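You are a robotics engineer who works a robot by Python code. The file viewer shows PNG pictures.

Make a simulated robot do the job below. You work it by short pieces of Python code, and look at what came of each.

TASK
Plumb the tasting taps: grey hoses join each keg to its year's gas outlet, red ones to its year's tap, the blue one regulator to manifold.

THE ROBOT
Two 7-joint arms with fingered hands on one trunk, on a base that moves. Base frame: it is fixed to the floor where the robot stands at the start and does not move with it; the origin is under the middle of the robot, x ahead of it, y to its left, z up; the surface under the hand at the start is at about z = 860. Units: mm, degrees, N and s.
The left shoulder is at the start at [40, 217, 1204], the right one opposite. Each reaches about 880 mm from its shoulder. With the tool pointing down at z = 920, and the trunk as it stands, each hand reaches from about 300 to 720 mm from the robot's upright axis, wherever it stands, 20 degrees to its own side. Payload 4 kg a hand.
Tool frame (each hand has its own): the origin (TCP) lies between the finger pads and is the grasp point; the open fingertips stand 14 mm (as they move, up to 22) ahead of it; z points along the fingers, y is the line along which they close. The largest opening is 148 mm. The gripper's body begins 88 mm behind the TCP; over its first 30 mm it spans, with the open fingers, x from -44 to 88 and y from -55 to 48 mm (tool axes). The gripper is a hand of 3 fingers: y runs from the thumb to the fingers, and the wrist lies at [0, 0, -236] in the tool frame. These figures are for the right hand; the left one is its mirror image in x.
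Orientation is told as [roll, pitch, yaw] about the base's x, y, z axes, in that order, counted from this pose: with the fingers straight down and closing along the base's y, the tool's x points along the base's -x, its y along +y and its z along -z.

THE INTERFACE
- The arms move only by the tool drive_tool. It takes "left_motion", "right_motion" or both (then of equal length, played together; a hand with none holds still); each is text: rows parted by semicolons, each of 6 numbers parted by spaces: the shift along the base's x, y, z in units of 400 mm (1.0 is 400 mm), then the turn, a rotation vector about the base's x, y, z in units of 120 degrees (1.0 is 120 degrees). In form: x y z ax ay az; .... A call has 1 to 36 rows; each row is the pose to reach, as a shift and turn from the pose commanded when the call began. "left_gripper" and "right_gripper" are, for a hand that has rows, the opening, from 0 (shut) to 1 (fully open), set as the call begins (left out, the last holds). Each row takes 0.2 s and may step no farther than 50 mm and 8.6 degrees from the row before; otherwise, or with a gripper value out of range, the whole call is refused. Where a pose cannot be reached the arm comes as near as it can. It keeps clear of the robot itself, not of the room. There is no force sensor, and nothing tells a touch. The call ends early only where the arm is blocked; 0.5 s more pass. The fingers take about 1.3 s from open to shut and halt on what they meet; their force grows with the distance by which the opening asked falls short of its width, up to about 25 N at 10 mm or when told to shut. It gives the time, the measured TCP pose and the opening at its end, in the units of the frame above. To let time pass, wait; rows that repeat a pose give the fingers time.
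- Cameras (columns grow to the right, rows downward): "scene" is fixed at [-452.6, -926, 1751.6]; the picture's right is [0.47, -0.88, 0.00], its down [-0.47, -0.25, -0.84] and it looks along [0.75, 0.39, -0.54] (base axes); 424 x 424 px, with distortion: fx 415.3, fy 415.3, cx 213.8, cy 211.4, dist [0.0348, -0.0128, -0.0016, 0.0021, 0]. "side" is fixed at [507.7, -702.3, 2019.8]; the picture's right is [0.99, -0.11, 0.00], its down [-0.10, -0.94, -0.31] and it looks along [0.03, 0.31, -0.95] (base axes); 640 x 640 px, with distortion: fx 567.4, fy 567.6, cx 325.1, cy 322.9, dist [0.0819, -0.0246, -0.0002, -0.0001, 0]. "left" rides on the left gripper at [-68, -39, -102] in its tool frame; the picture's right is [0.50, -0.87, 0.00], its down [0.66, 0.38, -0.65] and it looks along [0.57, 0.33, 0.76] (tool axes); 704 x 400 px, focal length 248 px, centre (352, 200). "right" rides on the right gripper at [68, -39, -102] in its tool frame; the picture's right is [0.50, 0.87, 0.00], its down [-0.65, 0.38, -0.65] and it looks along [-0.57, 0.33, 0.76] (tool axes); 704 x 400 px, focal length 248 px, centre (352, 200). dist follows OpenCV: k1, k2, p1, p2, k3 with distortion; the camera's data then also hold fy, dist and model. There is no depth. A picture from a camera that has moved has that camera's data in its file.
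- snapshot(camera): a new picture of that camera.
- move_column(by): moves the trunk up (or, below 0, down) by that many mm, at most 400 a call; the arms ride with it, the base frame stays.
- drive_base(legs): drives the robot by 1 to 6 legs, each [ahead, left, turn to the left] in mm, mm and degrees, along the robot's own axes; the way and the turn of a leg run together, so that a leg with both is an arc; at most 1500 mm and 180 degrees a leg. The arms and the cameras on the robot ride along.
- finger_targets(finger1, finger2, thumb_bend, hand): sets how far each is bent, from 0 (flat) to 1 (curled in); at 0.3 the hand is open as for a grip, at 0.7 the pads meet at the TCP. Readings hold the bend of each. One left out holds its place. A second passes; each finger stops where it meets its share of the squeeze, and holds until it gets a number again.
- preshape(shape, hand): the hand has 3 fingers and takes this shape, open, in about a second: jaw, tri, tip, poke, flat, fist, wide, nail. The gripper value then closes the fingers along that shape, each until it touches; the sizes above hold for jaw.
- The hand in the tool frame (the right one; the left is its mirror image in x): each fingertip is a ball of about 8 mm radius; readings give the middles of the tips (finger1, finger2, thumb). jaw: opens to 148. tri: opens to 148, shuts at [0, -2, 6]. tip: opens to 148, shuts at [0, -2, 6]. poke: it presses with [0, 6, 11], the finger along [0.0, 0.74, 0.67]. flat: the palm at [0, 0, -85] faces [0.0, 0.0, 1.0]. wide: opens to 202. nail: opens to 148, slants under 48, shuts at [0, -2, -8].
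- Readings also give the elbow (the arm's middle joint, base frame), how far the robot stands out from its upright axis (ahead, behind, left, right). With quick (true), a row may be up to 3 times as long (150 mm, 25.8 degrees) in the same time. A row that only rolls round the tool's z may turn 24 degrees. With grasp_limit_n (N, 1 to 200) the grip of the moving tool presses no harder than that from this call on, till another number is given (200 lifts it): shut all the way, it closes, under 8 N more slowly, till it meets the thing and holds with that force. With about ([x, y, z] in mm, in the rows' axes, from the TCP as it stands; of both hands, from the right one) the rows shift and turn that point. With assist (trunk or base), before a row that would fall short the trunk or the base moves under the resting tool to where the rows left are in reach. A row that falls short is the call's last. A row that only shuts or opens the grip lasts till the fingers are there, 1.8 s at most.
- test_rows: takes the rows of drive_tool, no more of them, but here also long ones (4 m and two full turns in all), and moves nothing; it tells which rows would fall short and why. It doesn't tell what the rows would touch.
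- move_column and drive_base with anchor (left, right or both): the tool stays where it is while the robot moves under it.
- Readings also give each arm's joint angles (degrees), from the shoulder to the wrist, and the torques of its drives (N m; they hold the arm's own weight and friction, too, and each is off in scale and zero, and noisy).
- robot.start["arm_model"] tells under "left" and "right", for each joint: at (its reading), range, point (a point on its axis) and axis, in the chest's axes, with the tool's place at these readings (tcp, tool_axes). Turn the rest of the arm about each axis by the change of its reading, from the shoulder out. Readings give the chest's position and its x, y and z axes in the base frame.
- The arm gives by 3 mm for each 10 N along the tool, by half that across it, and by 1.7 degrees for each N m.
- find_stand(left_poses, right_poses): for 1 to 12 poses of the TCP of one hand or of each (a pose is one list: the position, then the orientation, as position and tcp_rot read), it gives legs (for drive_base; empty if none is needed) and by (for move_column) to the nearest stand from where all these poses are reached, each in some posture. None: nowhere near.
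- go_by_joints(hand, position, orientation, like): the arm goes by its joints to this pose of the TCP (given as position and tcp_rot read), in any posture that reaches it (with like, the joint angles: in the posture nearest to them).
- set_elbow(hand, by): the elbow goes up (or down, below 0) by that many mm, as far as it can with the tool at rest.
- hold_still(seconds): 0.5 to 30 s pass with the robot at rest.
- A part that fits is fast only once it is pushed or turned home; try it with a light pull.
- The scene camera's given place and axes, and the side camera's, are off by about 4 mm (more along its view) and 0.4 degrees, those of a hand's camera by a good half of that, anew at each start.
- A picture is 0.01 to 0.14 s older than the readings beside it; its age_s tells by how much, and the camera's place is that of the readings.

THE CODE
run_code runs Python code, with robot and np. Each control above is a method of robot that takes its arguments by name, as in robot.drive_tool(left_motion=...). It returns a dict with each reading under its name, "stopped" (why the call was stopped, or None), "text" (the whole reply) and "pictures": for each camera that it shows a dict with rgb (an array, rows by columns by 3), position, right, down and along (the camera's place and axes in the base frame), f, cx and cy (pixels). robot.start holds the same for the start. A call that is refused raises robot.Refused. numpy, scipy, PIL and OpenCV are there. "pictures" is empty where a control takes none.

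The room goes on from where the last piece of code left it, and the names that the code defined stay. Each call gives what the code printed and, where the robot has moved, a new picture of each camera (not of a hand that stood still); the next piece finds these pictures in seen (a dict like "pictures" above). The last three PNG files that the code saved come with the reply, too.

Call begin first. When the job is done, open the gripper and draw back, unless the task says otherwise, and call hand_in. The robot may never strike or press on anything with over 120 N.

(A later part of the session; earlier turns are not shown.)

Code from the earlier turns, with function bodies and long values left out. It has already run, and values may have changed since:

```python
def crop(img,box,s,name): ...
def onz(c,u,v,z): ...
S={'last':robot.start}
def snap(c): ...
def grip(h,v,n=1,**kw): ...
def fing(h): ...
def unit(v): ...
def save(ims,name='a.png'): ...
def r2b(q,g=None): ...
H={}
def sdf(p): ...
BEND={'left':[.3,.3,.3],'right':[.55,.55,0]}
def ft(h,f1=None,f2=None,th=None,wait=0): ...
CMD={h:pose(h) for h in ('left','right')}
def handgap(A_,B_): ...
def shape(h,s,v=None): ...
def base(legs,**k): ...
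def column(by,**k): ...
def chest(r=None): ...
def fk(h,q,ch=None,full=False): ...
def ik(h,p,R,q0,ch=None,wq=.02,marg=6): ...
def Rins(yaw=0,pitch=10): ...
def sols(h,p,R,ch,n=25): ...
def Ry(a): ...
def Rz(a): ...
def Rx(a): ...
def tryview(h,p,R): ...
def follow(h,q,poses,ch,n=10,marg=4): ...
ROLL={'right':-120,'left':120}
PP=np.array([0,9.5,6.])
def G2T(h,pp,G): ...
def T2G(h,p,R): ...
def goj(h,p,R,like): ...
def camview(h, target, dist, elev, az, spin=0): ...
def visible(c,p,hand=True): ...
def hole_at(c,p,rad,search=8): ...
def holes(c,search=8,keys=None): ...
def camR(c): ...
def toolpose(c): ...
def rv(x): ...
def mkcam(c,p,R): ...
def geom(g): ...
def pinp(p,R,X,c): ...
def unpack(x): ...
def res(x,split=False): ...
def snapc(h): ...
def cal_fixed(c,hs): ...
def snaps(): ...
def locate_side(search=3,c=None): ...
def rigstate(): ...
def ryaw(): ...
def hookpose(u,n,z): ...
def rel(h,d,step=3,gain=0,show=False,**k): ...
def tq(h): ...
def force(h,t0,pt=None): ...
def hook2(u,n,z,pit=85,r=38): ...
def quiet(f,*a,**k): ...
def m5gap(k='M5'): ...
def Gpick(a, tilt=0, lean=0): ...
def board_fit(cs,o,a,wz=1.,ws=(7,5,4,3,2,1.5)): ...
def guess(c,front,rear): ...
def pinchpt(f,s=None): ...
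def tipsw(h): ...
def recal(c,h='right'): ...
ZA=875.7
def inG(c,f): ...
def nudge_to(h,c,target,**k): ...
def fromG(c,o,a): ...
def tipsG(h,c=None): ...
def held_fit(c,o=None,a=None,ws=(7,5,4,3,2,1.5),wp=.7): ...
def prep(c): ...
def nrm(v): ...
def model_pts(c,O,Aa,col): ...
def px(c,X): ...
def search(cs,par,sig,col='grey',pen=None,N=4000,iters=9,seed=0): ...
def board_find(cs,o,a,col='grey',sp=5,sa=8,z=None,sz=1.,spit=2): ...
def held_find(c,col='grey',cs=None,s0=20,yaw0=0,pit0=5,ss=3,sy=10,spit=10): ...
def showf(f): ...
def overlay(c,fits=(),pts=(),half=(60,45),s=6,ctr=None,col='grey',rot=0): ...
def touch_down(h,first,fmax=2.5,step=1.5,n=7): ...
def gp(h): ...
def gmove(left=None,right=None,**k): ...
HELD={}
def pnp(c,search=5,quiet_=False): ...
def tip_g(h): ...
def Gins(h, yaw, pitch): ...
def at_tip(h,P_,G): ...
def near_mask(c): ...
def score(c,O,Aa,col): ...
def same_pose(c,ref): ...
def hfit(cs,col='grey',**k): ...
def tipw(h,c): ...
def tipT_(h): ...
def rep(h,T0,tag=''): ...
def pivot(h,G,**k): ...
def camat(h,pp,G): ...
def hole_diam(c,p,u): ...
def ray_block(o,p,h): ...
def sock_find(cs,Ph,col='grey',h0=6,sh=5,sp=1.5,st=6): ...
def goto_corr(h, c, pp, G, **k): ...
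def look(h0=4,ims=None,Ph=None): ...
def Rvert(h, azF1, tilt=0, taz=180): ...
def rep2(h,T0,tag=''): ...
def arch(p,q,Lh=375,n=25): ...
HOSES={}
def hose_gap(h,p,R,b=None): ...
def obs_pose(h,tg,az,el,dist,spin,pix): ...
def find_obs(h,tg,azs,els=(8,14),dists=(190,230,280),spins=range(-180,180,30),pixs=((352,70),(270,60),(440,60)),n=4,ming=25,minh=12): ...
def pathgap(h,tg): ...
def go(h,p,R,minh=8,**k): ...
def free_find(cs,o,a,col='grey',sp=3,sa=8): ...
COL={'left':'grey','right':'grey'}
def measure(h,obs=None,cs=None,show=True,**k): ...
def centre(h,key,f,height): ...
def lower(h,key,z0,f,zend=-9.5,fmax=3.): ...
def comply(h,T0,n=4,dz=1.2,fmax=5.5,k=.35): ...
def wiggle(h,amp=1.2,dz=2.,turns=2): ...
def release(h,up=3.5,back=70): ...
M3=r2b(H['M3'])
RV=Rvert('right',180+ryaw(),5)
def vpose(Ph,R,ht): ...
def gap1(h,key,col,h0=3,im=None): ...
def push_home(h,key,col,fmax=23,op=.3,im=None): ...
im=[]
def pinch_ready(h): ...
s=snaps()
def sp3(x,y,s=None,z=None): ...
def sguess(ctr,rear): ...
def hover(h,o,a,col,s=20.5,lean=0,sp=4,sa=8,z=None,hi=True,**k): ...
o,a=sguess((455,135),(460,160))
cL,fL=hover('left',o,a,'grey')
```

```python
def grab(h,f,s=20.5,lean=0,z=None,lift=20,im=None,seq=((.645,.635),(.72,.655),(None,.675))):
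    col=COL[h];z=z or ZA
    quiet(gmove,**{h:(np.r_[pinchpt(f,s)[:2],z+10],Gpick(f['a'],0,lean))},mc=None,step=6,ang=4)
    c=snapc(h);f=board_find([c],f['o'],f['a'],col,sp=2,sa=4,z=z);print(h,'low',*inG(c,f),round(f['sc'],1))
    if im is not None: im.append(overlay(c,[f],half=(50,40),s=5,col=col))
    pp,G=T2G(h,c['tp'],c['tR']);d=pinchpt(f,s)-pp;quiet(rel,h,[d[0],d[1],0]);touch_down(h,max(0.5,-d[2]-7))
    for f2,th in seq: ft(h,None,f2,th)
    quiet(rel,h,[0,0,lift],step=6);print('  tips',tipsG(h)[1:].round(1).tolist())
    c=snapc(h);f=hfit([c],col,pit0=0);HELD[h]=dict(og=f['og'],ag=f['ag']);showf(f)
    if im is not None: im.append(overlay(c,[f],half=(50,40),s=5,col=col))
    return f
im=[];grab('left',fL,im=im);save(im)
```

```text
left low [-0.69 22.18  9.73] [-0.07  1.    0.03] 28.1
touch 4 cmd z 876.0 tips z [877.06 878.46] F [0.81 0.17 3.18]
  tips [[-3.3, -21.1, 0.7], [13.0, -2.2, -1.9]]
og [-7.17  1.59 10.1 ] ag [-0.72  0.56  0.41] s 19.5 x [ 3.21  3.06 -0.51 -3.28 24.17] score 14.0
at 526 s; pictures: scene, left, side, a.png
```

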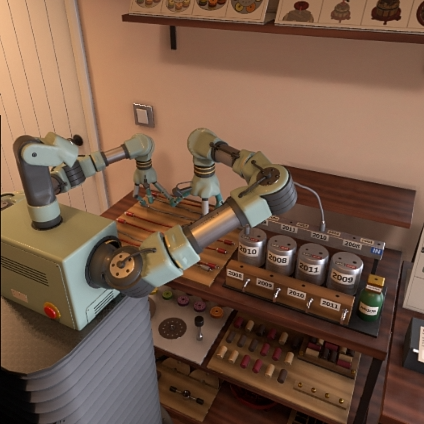

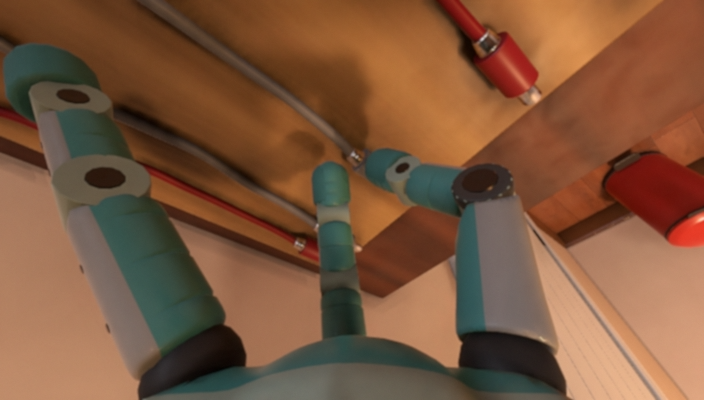

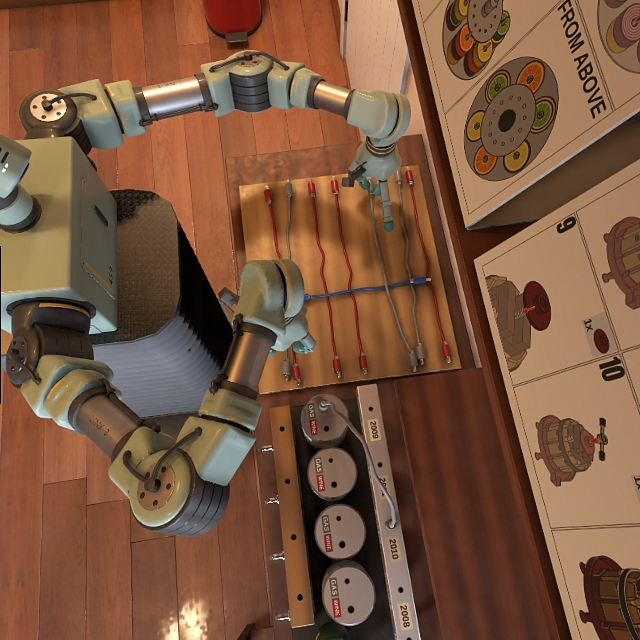

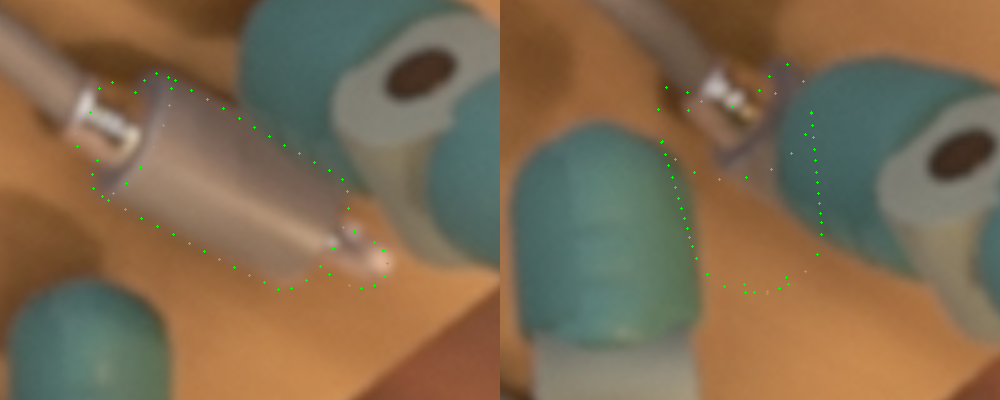

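```python
ft('left',None,.58,.58);ft('left',None,.612,.607);print(tipsG('left')[1:].round(1).tolist())
quiet(rel,'left',[-3,0,-5])
c=snapc('left');pp,G=T2G('left',c['tp'],c['tR']);fL=board_find([c],pp+G@[4,12,0],G@[-.2,1,0],sp=6,sa=14);print(inG(c,fL),fL['sc'])
save([overlay(c,[fL],half=(70,50))])
```

```text
[[-22.2, 3.5, -0.3], [22.9, 3.5, 0.0]]
(array([-3.12, 20.91, 15.84]), array([-0.15,  0.99,  0.02])) 28.24312408250737
at 529 s; pictures: scene, left, side, a.png
```

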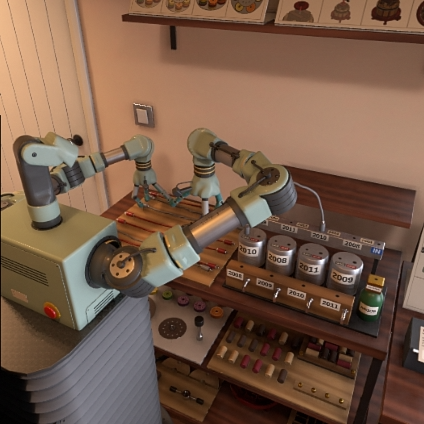

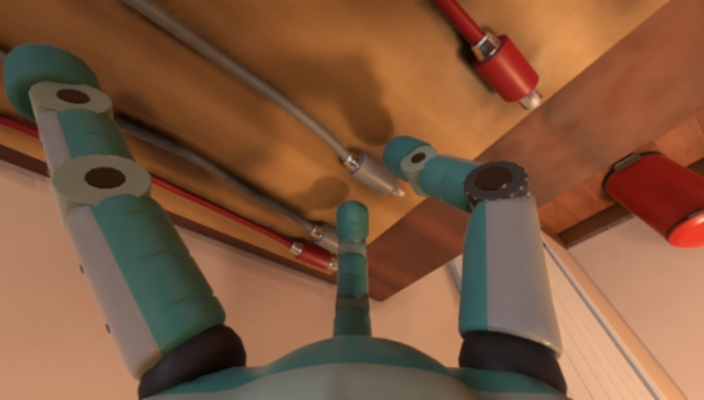

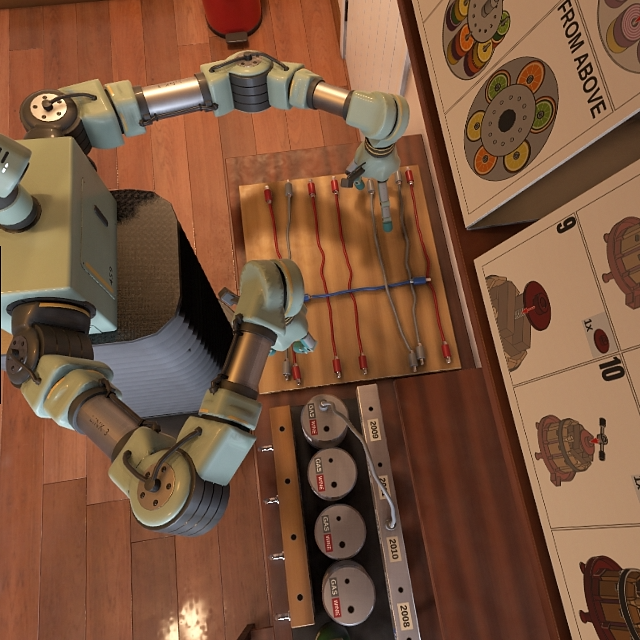

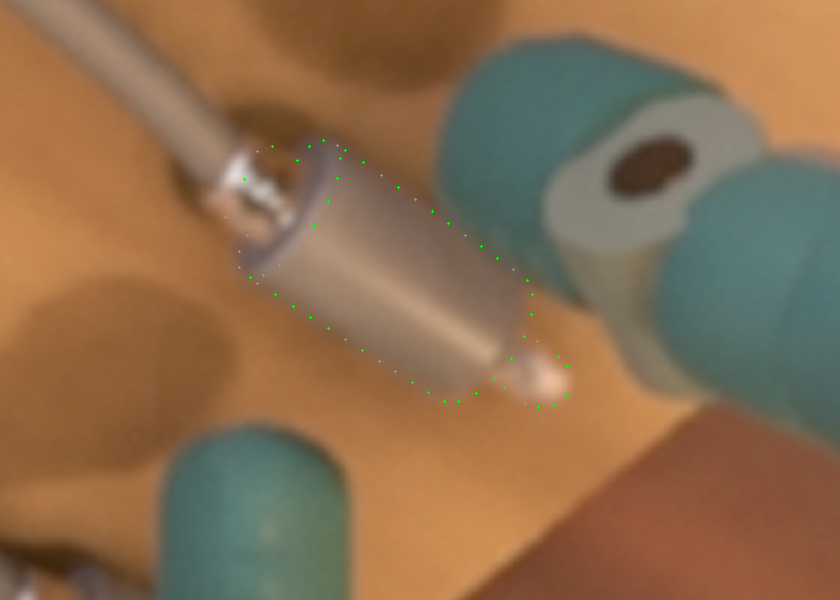

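```python
SEQ=((.645,.64),(.70,.668))
im=[];f=grab('left',fL,s=18,im=im,seq=SEQ);save(im)
```

```text
left low [-0.26 16.08  8.6 ] [ 0.02  1.   -0.01] 30.5
touch 4 cmd z 876.1 tips z [876.38 877.25] F [1.9  0.58 2.9 ]
  tips [[-10.8, -0.8, 5.4], [14.8, -1.0, -1.1]]
og [ 3.98 16.3   0.82] ag [ 0.1   0.98 -0.14] s 17.5 x [ 0.15  1.17 -2.53  5.78 -8.12] score 23.3
at 537 s; pictures: scene, left, side, a.png
```

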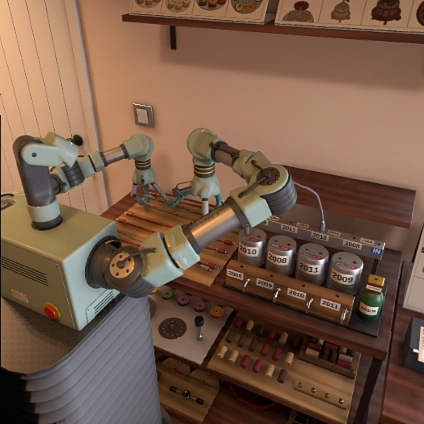

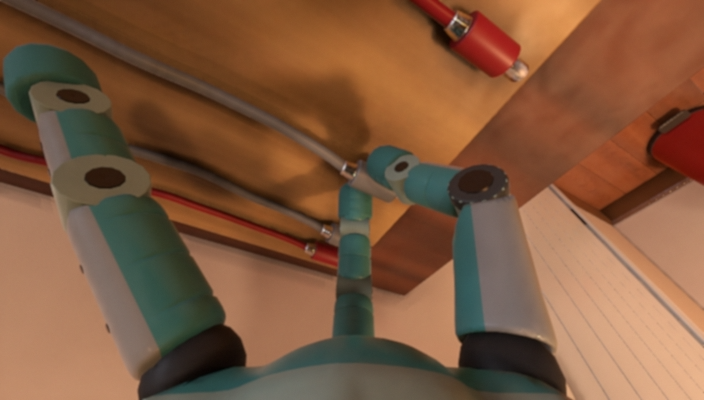

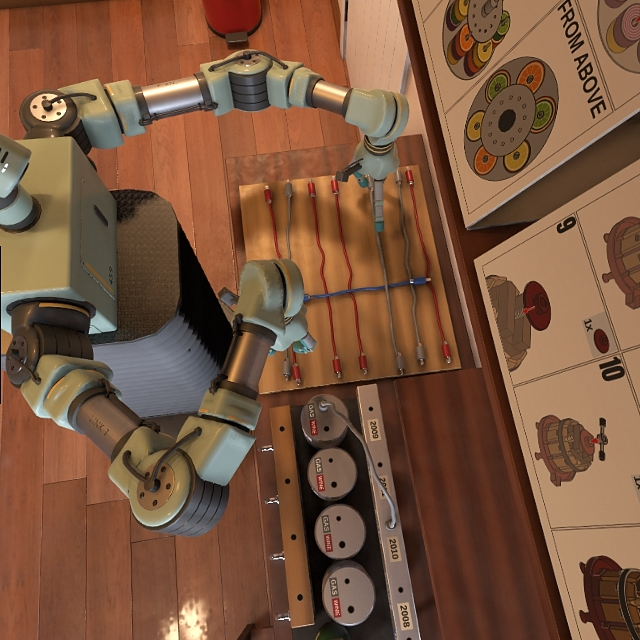

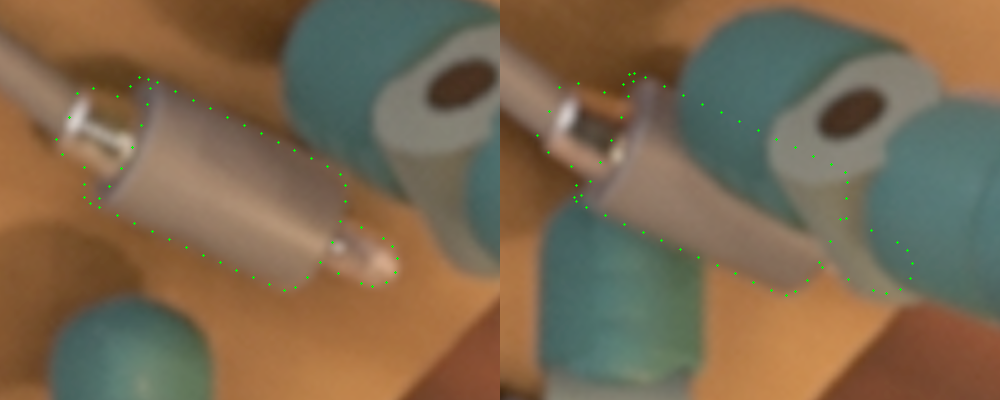

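```python
def arm_gap(h,q=None):
    q=S['last'][h+'_joint angles'] if q is None else q;p,Q,P_,AX=fk(h,q,full=True);wr=p-Q[:,2]*236;el=P_[3]
    t=np.linspace(0,1,9)[:,None];X=np.vstack([el*(1-t)+wr*t,P_[1]*(1-t)+el*t]);rad=np.r_[70,62,55,48,44,44,46,52,58,[60]*8,70]
    hard=min((round(float((d-rad).min())),k) for k,d in sdf(X).items());Hs=np.vstack(list(HOSES.values()))
    return hard,round(float((np.linalg.norm(X[:,None]-Hs[None],axis=2)-rad[:,None]).min())),np.round(el)
base([[0,75,0]],anchor='left')
S['side']=snaps();crop(S['side']['rgb'],(220,140,480,410),3,'a.png')
o=onz(S['side'],401,367,ZA);a=unit([.08,-1,0]);print(o)
q,e=ik('right',*G2T('right',o-a*18+[0,0,5],Gpick(a)),S['last']['right_joint angles']);print(np.round(q),e,arm_gap('right',q))
```

```text
base [56.3, -135.8, 0.5] None
[ 692.9  -434.82  875.7 ]
[  94.   29. -103.   55.  130. -100.   22.] 0.024184508621873966 ((38, 'shelf'), 22, array([ 429., -500., 1151.]))
at 541 s; pictures: scene, right, side, a.png
```

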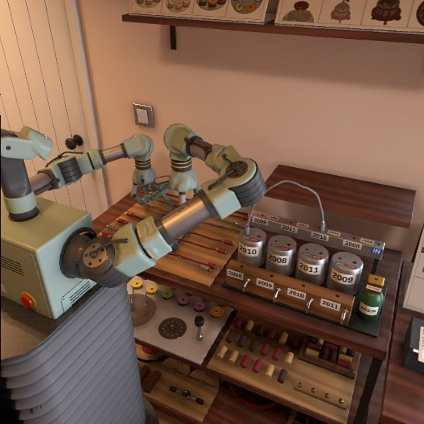

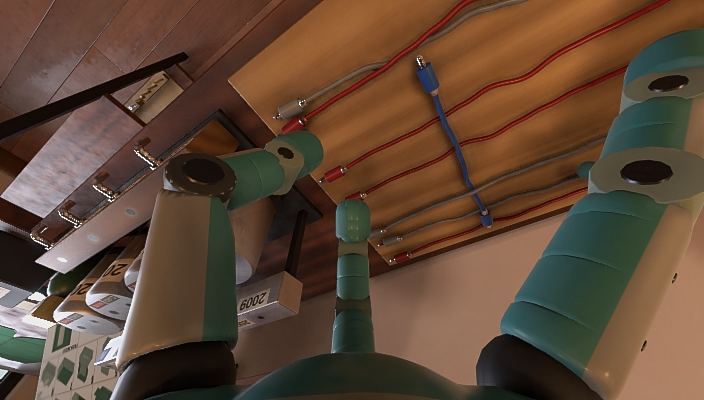

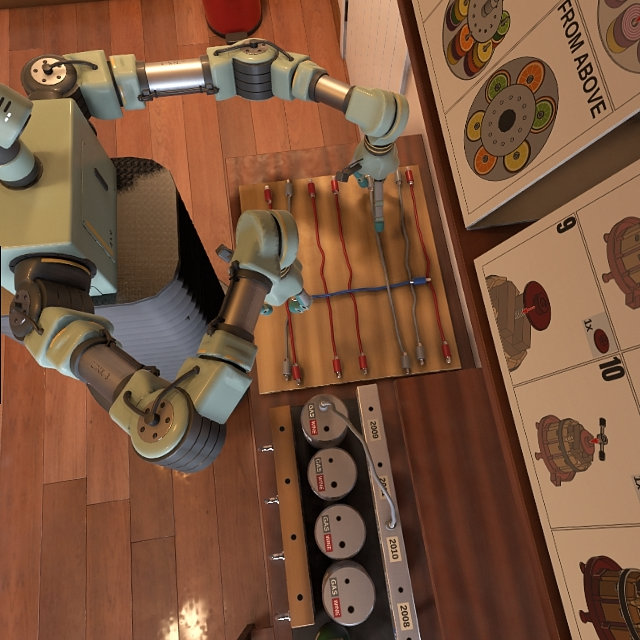

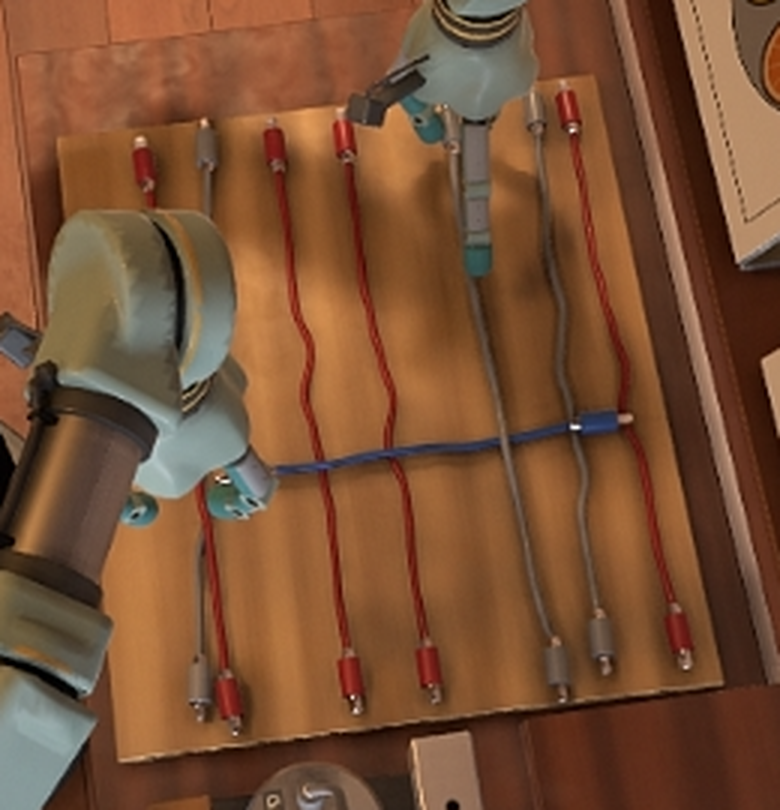

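```python
pp,G=gp('left');gmove(left=(pp+[-90,45,25],Rz(8)@G),step=10)
S['side']=snaps();crop(S['side']['rgb'],(220,140,480,410),3,'a.png')
```

```text
left [591.7  23.7 927.4] [  -0.4   -0.3 -112.2] gap 109.0 q [  87   30  -79   89  130 -123   79] elb [ 420  240 1121]
at 544 s; pictures: scene, left, side, a.png
```

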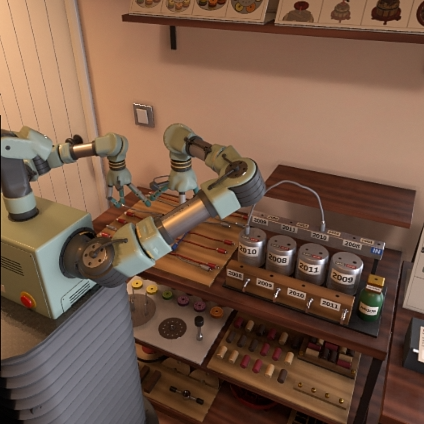

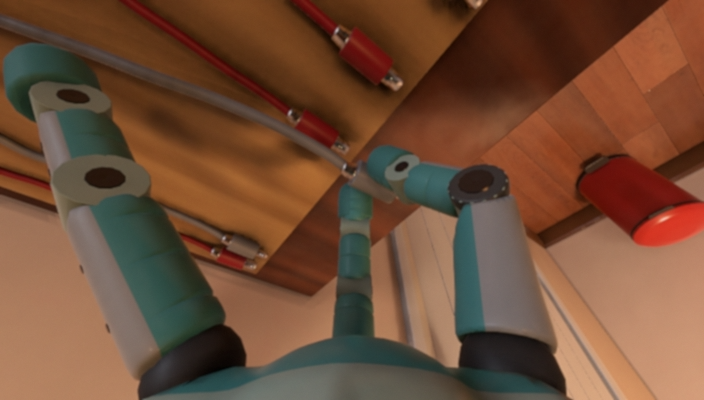

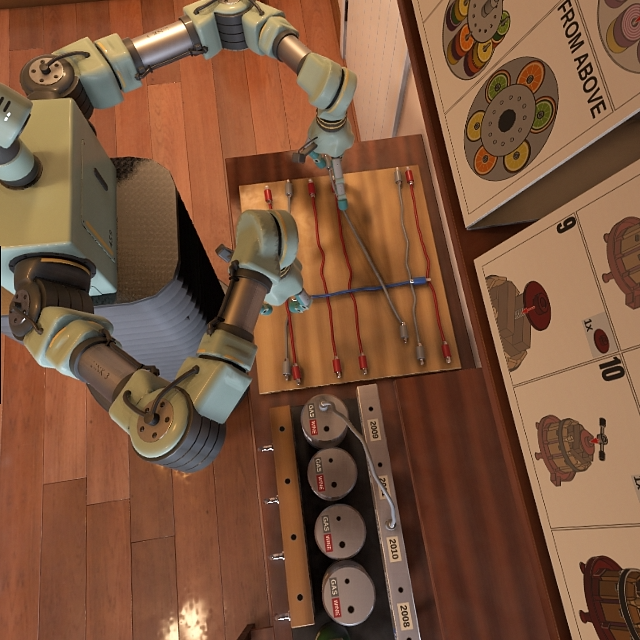

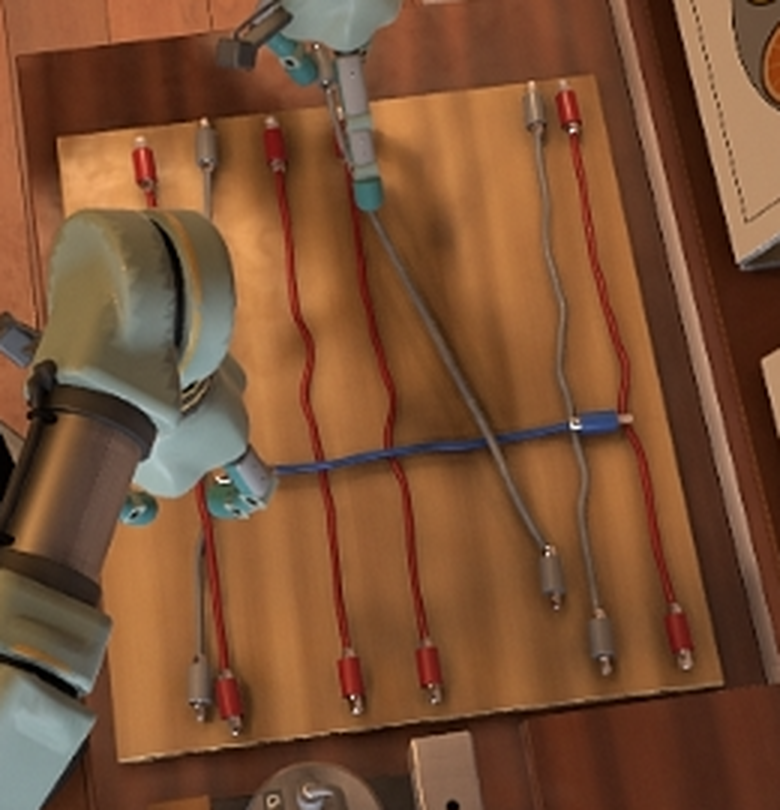

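```python
pp,G=gp('left');gmove(left=(pp+[-120,-8,10],Rz(22)@G),step=10)
S['side']=snaps();crop(S['side']['rgb'],(220,140,480,410),3,'a.png')
```

```text
left [476.1  16.1 937.7] [ -0.4   0.1 -90.3] gap 109.0 q [  94   38  -87  118  133 -114  118] elb [ 396  286 1159]
at 546 s; pictures: scene, left, side, a.png
```

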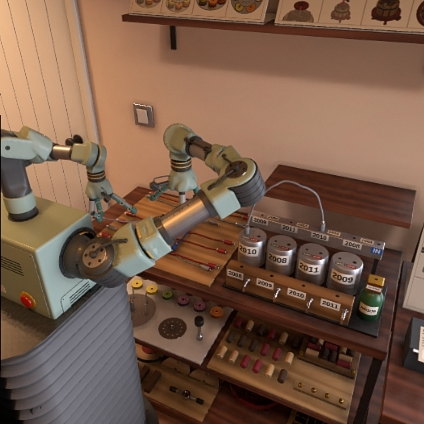

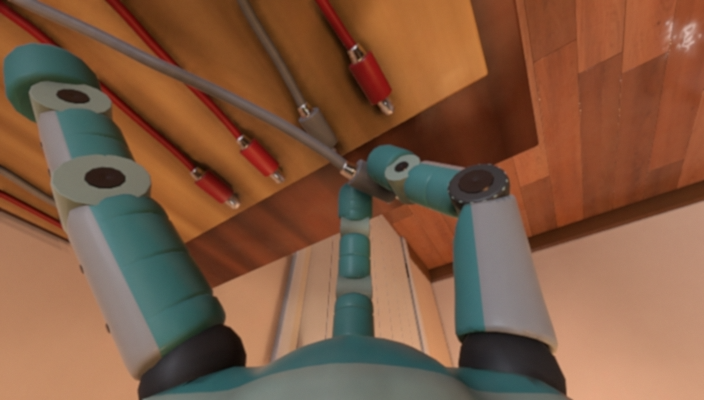

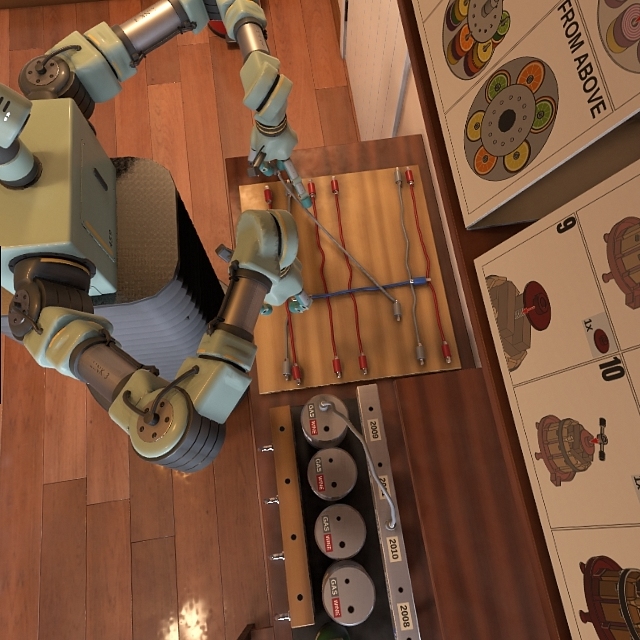

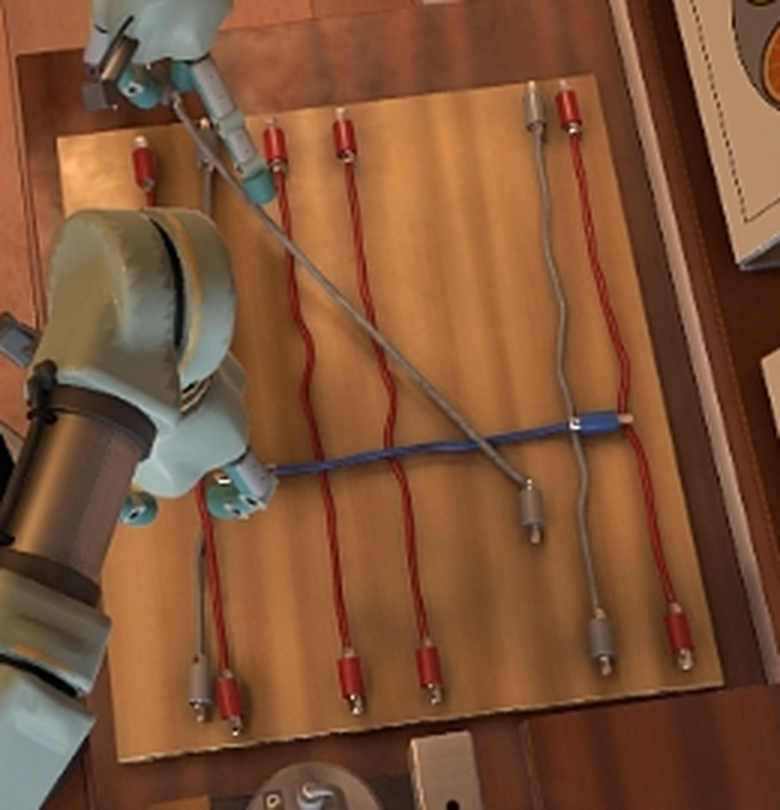

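```python
pp,G=gp('left');gmove(left=(pp+[25,-5,0],Rz(-6)@G),step=10,show=False)
ft('right',None,.622,.612)
o,a=sguess((531,510),(528,483));print(o,a)
go('right',*G2T('right',[600,-330,1000],Gpick(a)))
cR,fR=hover('right',o,a,'grey',s=18,sp=5);print(arm_gap('right'))
im=[overlay(cR,[fR],half=(50,40),s=5)];save(im)
```

```text
[ 701.41 -322.2   875.7 ] [-0.04 -1.    0.  ]
right hover [ 716.   -327.05  876.16] [-0.05 -1.    0.  ] 33.4
((88, 'wall'), 74, array([ 454., -425., 1163.]))
at 554 s; pictures: scene, right, left, side, a.png
```

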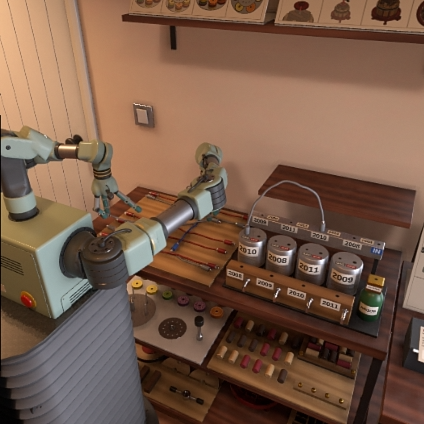

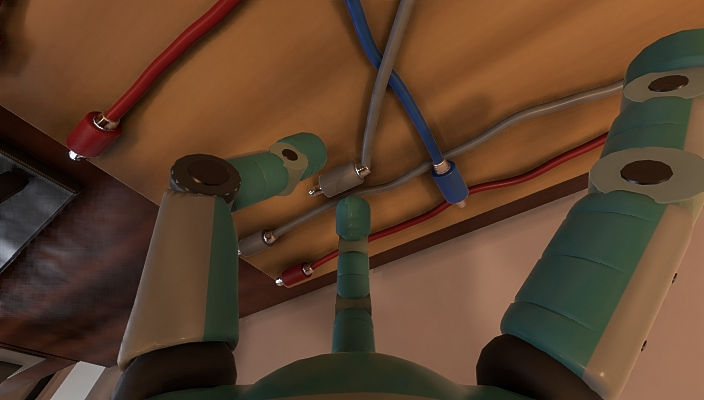

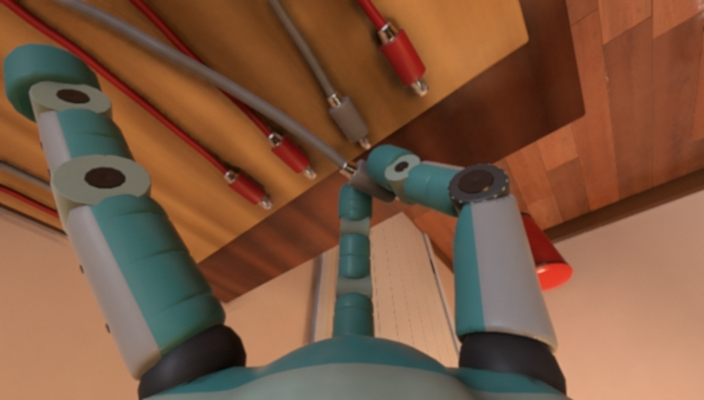

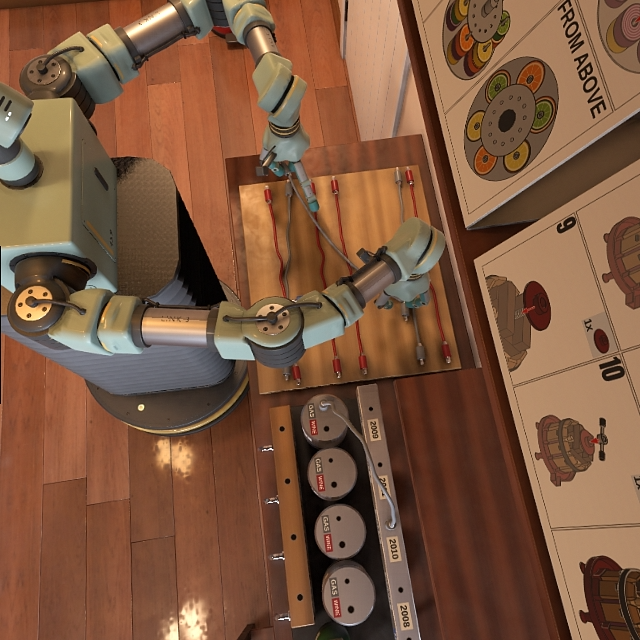

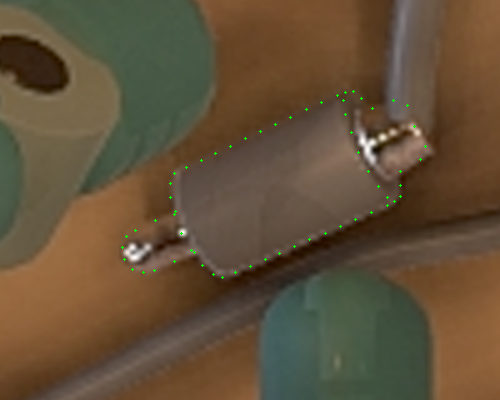

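```python
pp,G=gp('left');gmove(left=(pp+[-40,-3,0],Rz(6)@G),step=8,show=False)
cR=snapc('right');fR=board_find([cR],fR['o']+[-18,3,0],fR['a'],sp=7);print(fR)
save([overlay(cR,[fR],half=(70,55),s=5)])
```

```text
{'o': array([ 693.77, -324.04,  875.83]), 'a': array([-0.05, -1.  ,  0.01]), 'x': array([-4.18,  0.01,  0.01, -0.18,  0.56]), 'sc': 21.566679099672715}
at 556 s; pictures: scene, left, side, a.png
```

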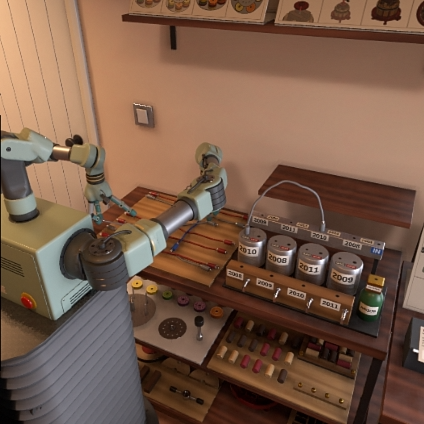

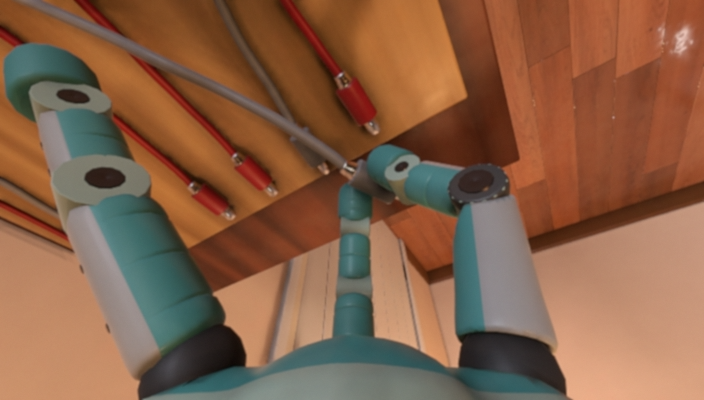

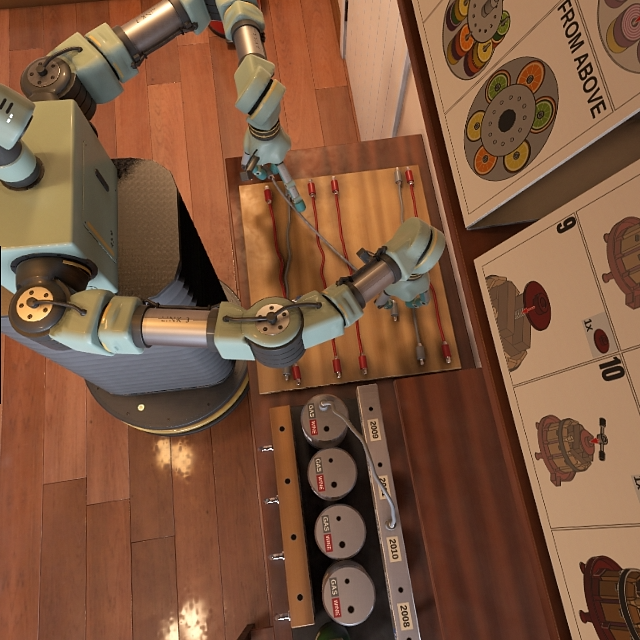

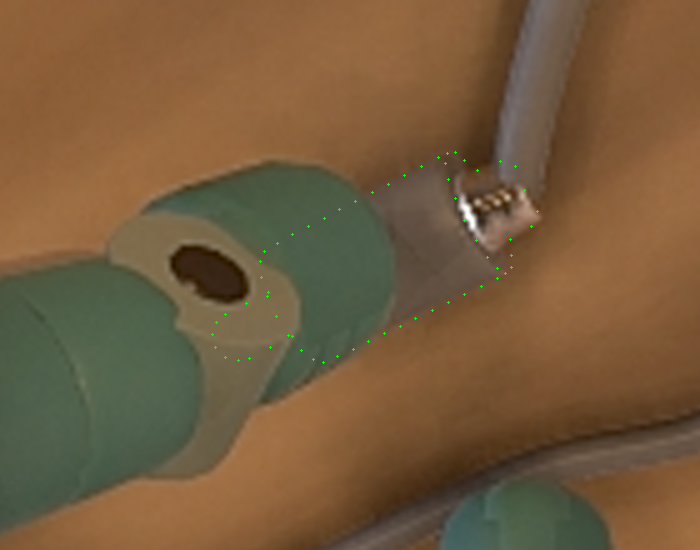

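```python
im=[];f=grab('right',fR,s=18.5,im=im,seq=((.645,.64),(.705,.665)));save(im)
```

```text
right low [-1.16 17.81  8.93] [-0.01  1.   -0.03] 30.3
touch 4 cmd z 876.0 tips z [878.69 878.48] F [-0.24  0.19  3.6 ]
  tips [[14.1, -1.6, 6.0], [-12.3, -2.3, -1.9]]
og [-2.88 15.46  3.22] ag [-0.16  0.97 -0.2 ] s 18.0 x [ -0.93   5.01  -2.01  -7.79 -11.45] score 23.3
at 565 s; pictures: scene, right, side, a.png
```

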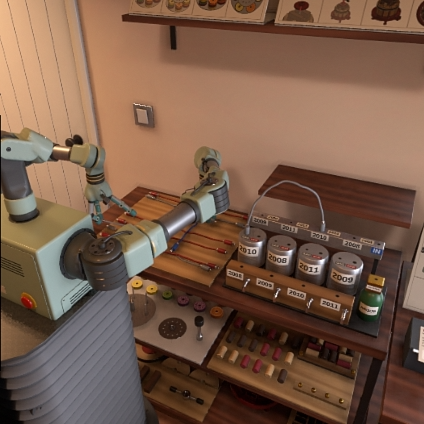

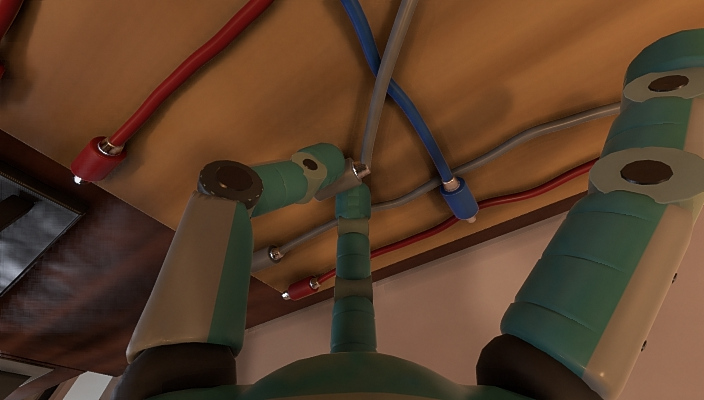

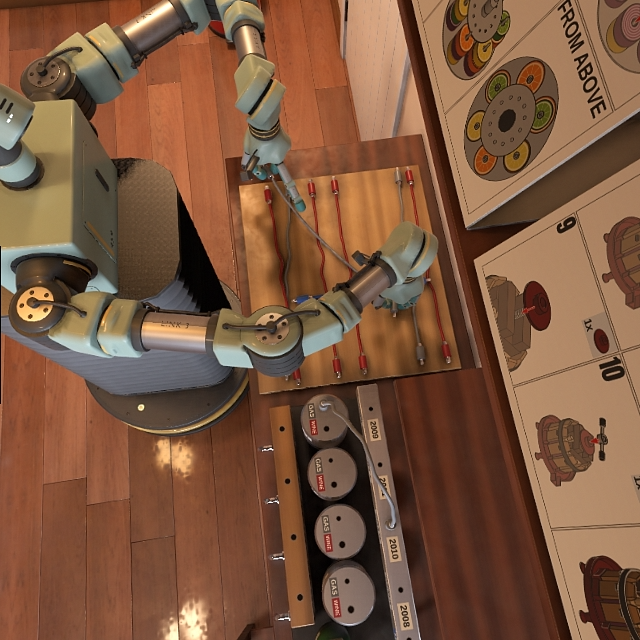

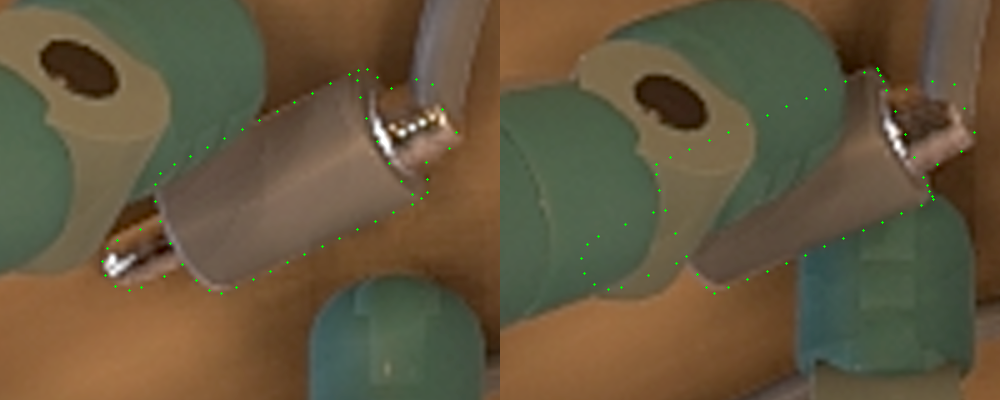

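```python
print(PP,ROLL)
S['side']=snaps(); crop(S['side']['rgb'],(220,140,500,400),3,'a.png')
save([snap('scene')['rgb'],snap('side')['rgb']],'b.png')
save([snap('left')['rgb'],snap('right')['rgb']],'c.png')
```

```text
[0.  9.5 6. ] {'right': -120, 'left': 120}
at 565 s; pictures: a.png, b.png, c.png
```

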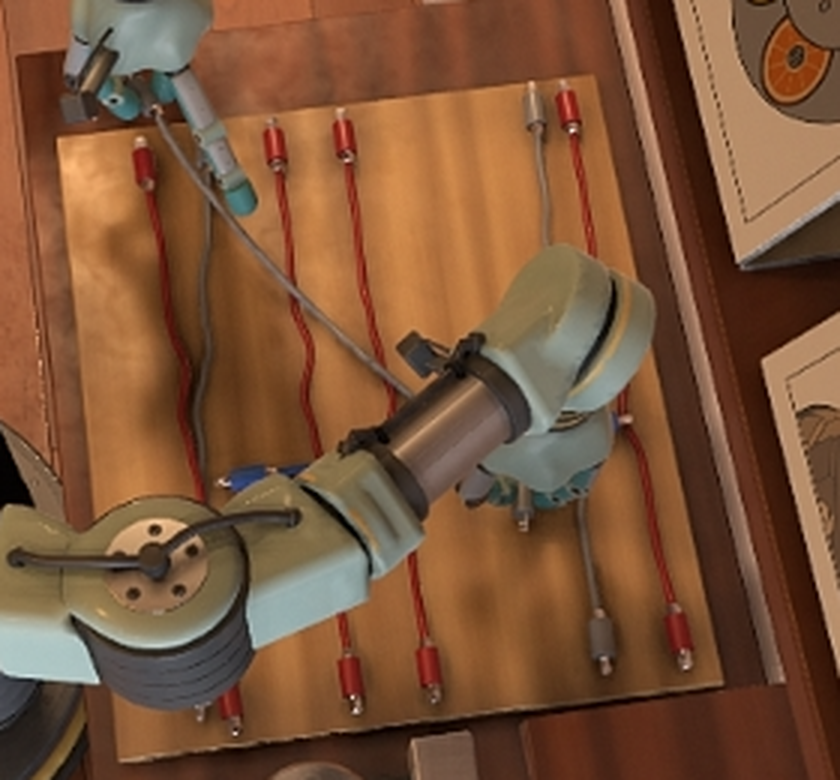

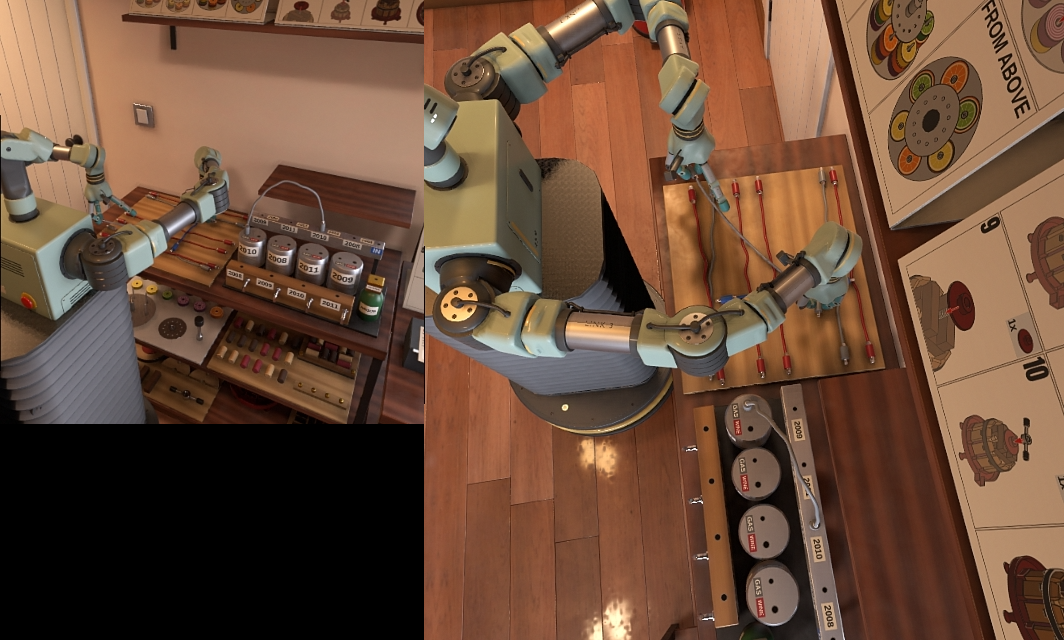

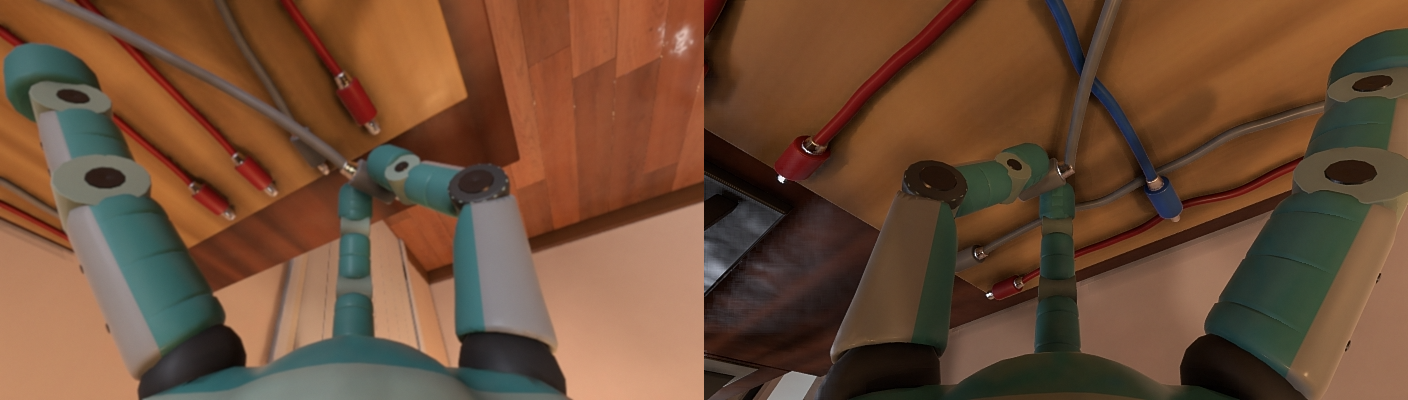

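```python
print(gp('left')[0],gp('right')[0])
gmove(right=([660,-295,945],None),step=12)
gmove(left=([530,10,1020],Gpick([0,1,0])),right=([560,-310,1020],Gpick([0,-1,0])),step=15,ang=4)
for h in ('left','right'):
    c=snapc(h);f=hfit([c],COL[h],pit0=0);HELD[h]=dict(og=f['og'],ag=f['ag']);showf(f);print(tipsG(h)[1:].round(1).tolist())
```

```text
[456.8   16.27 931.37] [ 694.08 -305.21  895.96]
right [ 661.  -284.7  951.4] [  0.5  -0.1 -63.1] gap 106.1 q [ 102   23 -101   69  135 -106   52] elb [ 435 -460 1195]
left [ 529.3    0.9 1026.6] [   0.2   -0.1 -119.9] gap 109.0 q [ 101   31  -80  101  148 -129   88] elb [ 411  250 1196]
right [ 558.8 -299.9 1026.2] [ -0.3   0.1 -60.4] gap 106.1 q [ 115   34 -103   95  145 -108   65] elb [ 389 -526 1257]
og [ 3.92 16.93 -0.32] ag [ 0.07  0.97 -0.22] s 18.2 x [  0.18   1.39  -1.8    4.23 -12.61] score 23.9
[[-10.8, -0.8, 5.4], [15.7, -0.8, -0.8]]
og [-1.28 15.91  6.06] ag [-0.08  1.   -0.02] s 18.0 x [-0.79  4.18 -1.96 -3.47 -1.3 ] score 20.7
[[14.0, -1.9, 7.0], [-12.3, -2.3, -1.9]]
at 569 s; pictures: scene, right, left, side
```

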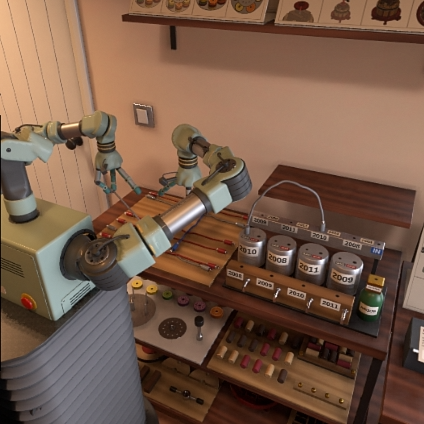

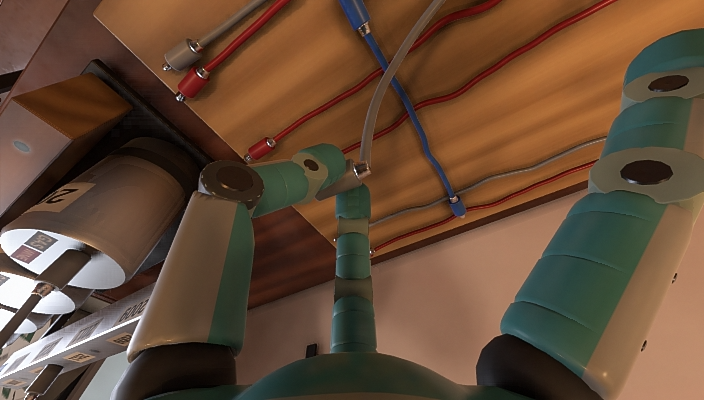

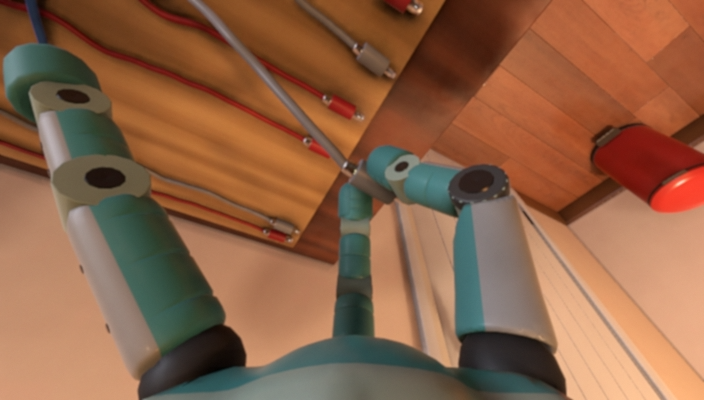

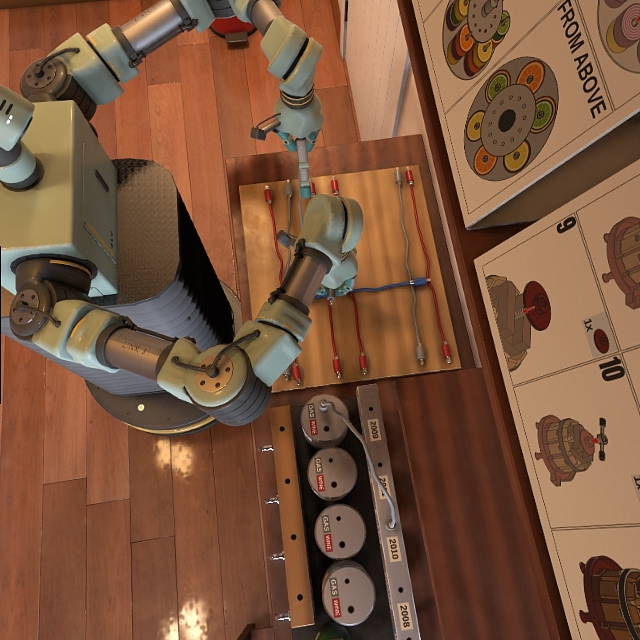

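```python
gmove(left=([590,0,1110],Rins(-25,20)),right=([590,-270,1110],Rins(25,20)),step=20,ang=5)
base([[-170,0,0]])
for h in ('left','right'):
    c=snapc(h);f=hfit([c],COL[h],pit0=0);HELD[h]=dict(og=f['og'],ag=f['ag']);showf(f);print(tipsG(h)[1:].round(1).tolist(),gp(h)[0])
print({k:r2b(H[k]).round(1) for k in H})
```

```text
left [ 590.    -0.1 1121.8] [ 54.  -54.6 -84.5] gap 108.9 q [ 70  47 -49 137  69 -92 141] elb [ 345  338 1072]
right [ 588.2 -271.6 1120.9] [ 53.9  54.5 -95.5] gap 106.0 q [ 98  56 -84 139  58 -74 154] elb [ 321 -633 1174]
base [-115.7, -135.8, 0.9] None
og [-0.56 17.16 -3.01] ag [-0.15  0.92 -0.37] s 19.4 x [  0.62   2.32  -0.59  -8.7  -21.5 ] score 21.7
[[-10.8, -0.8, 5.4], [14.4, -0.5, -1.5]] [ 424.28   -1.65 1110.13]
og [-1.53 15.63  5.5 ] ag [-0.09  0.99 -0.07] s 18.3 x [-1.17  3.89 -1.68 -2.17 -4.08] score 22.4
[[14.0, -1.9, 7.0], [-11.6, -3.2, -0.5]] [ 422.96 -270.67 1109.62]
{'T1': array([ 440.9, -545.1,  942.3]), 'G1': array([ 522.1, -522.1, 1008. ]), 'W1': array([ 523.4, -562.5, 1008. ]), 'M1': array([ 603.6, -539.6, 1033.4]), 'T2': array([ 444.1, -640. ,  942.3]), 'G2': array([ 525.2, -617. , 1008. ]), 'W2': array([ 526.6, -657.4, 1008. ]), 'M2': array([ 606.8, -634.6, 1033.4]), 'T3': array([ 447.2, -735. ,  942.3]), 'G3': array([ 528.4, -712. , 1008. ]), 'W3': array([ 529.8, -752.4, 1008. ]), 'M3': array([ 610. , -729.5, 1033.4]), 'T4': array([ 450.4, -829.9,  942.3]), 'G4': array([ 531.6, -806.9, 1008. ]), 'W4': array([ 533. , -847.3, 1008. ]), 'M4': array([ 613.2, -824.5, 1033.4]), 'M5': array([ 615.5, -893. , 1033.4]), 'REG': array([ 498.5, -912. , 1000.2])}
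at 577 s; pictures: scene, right, left, side
```

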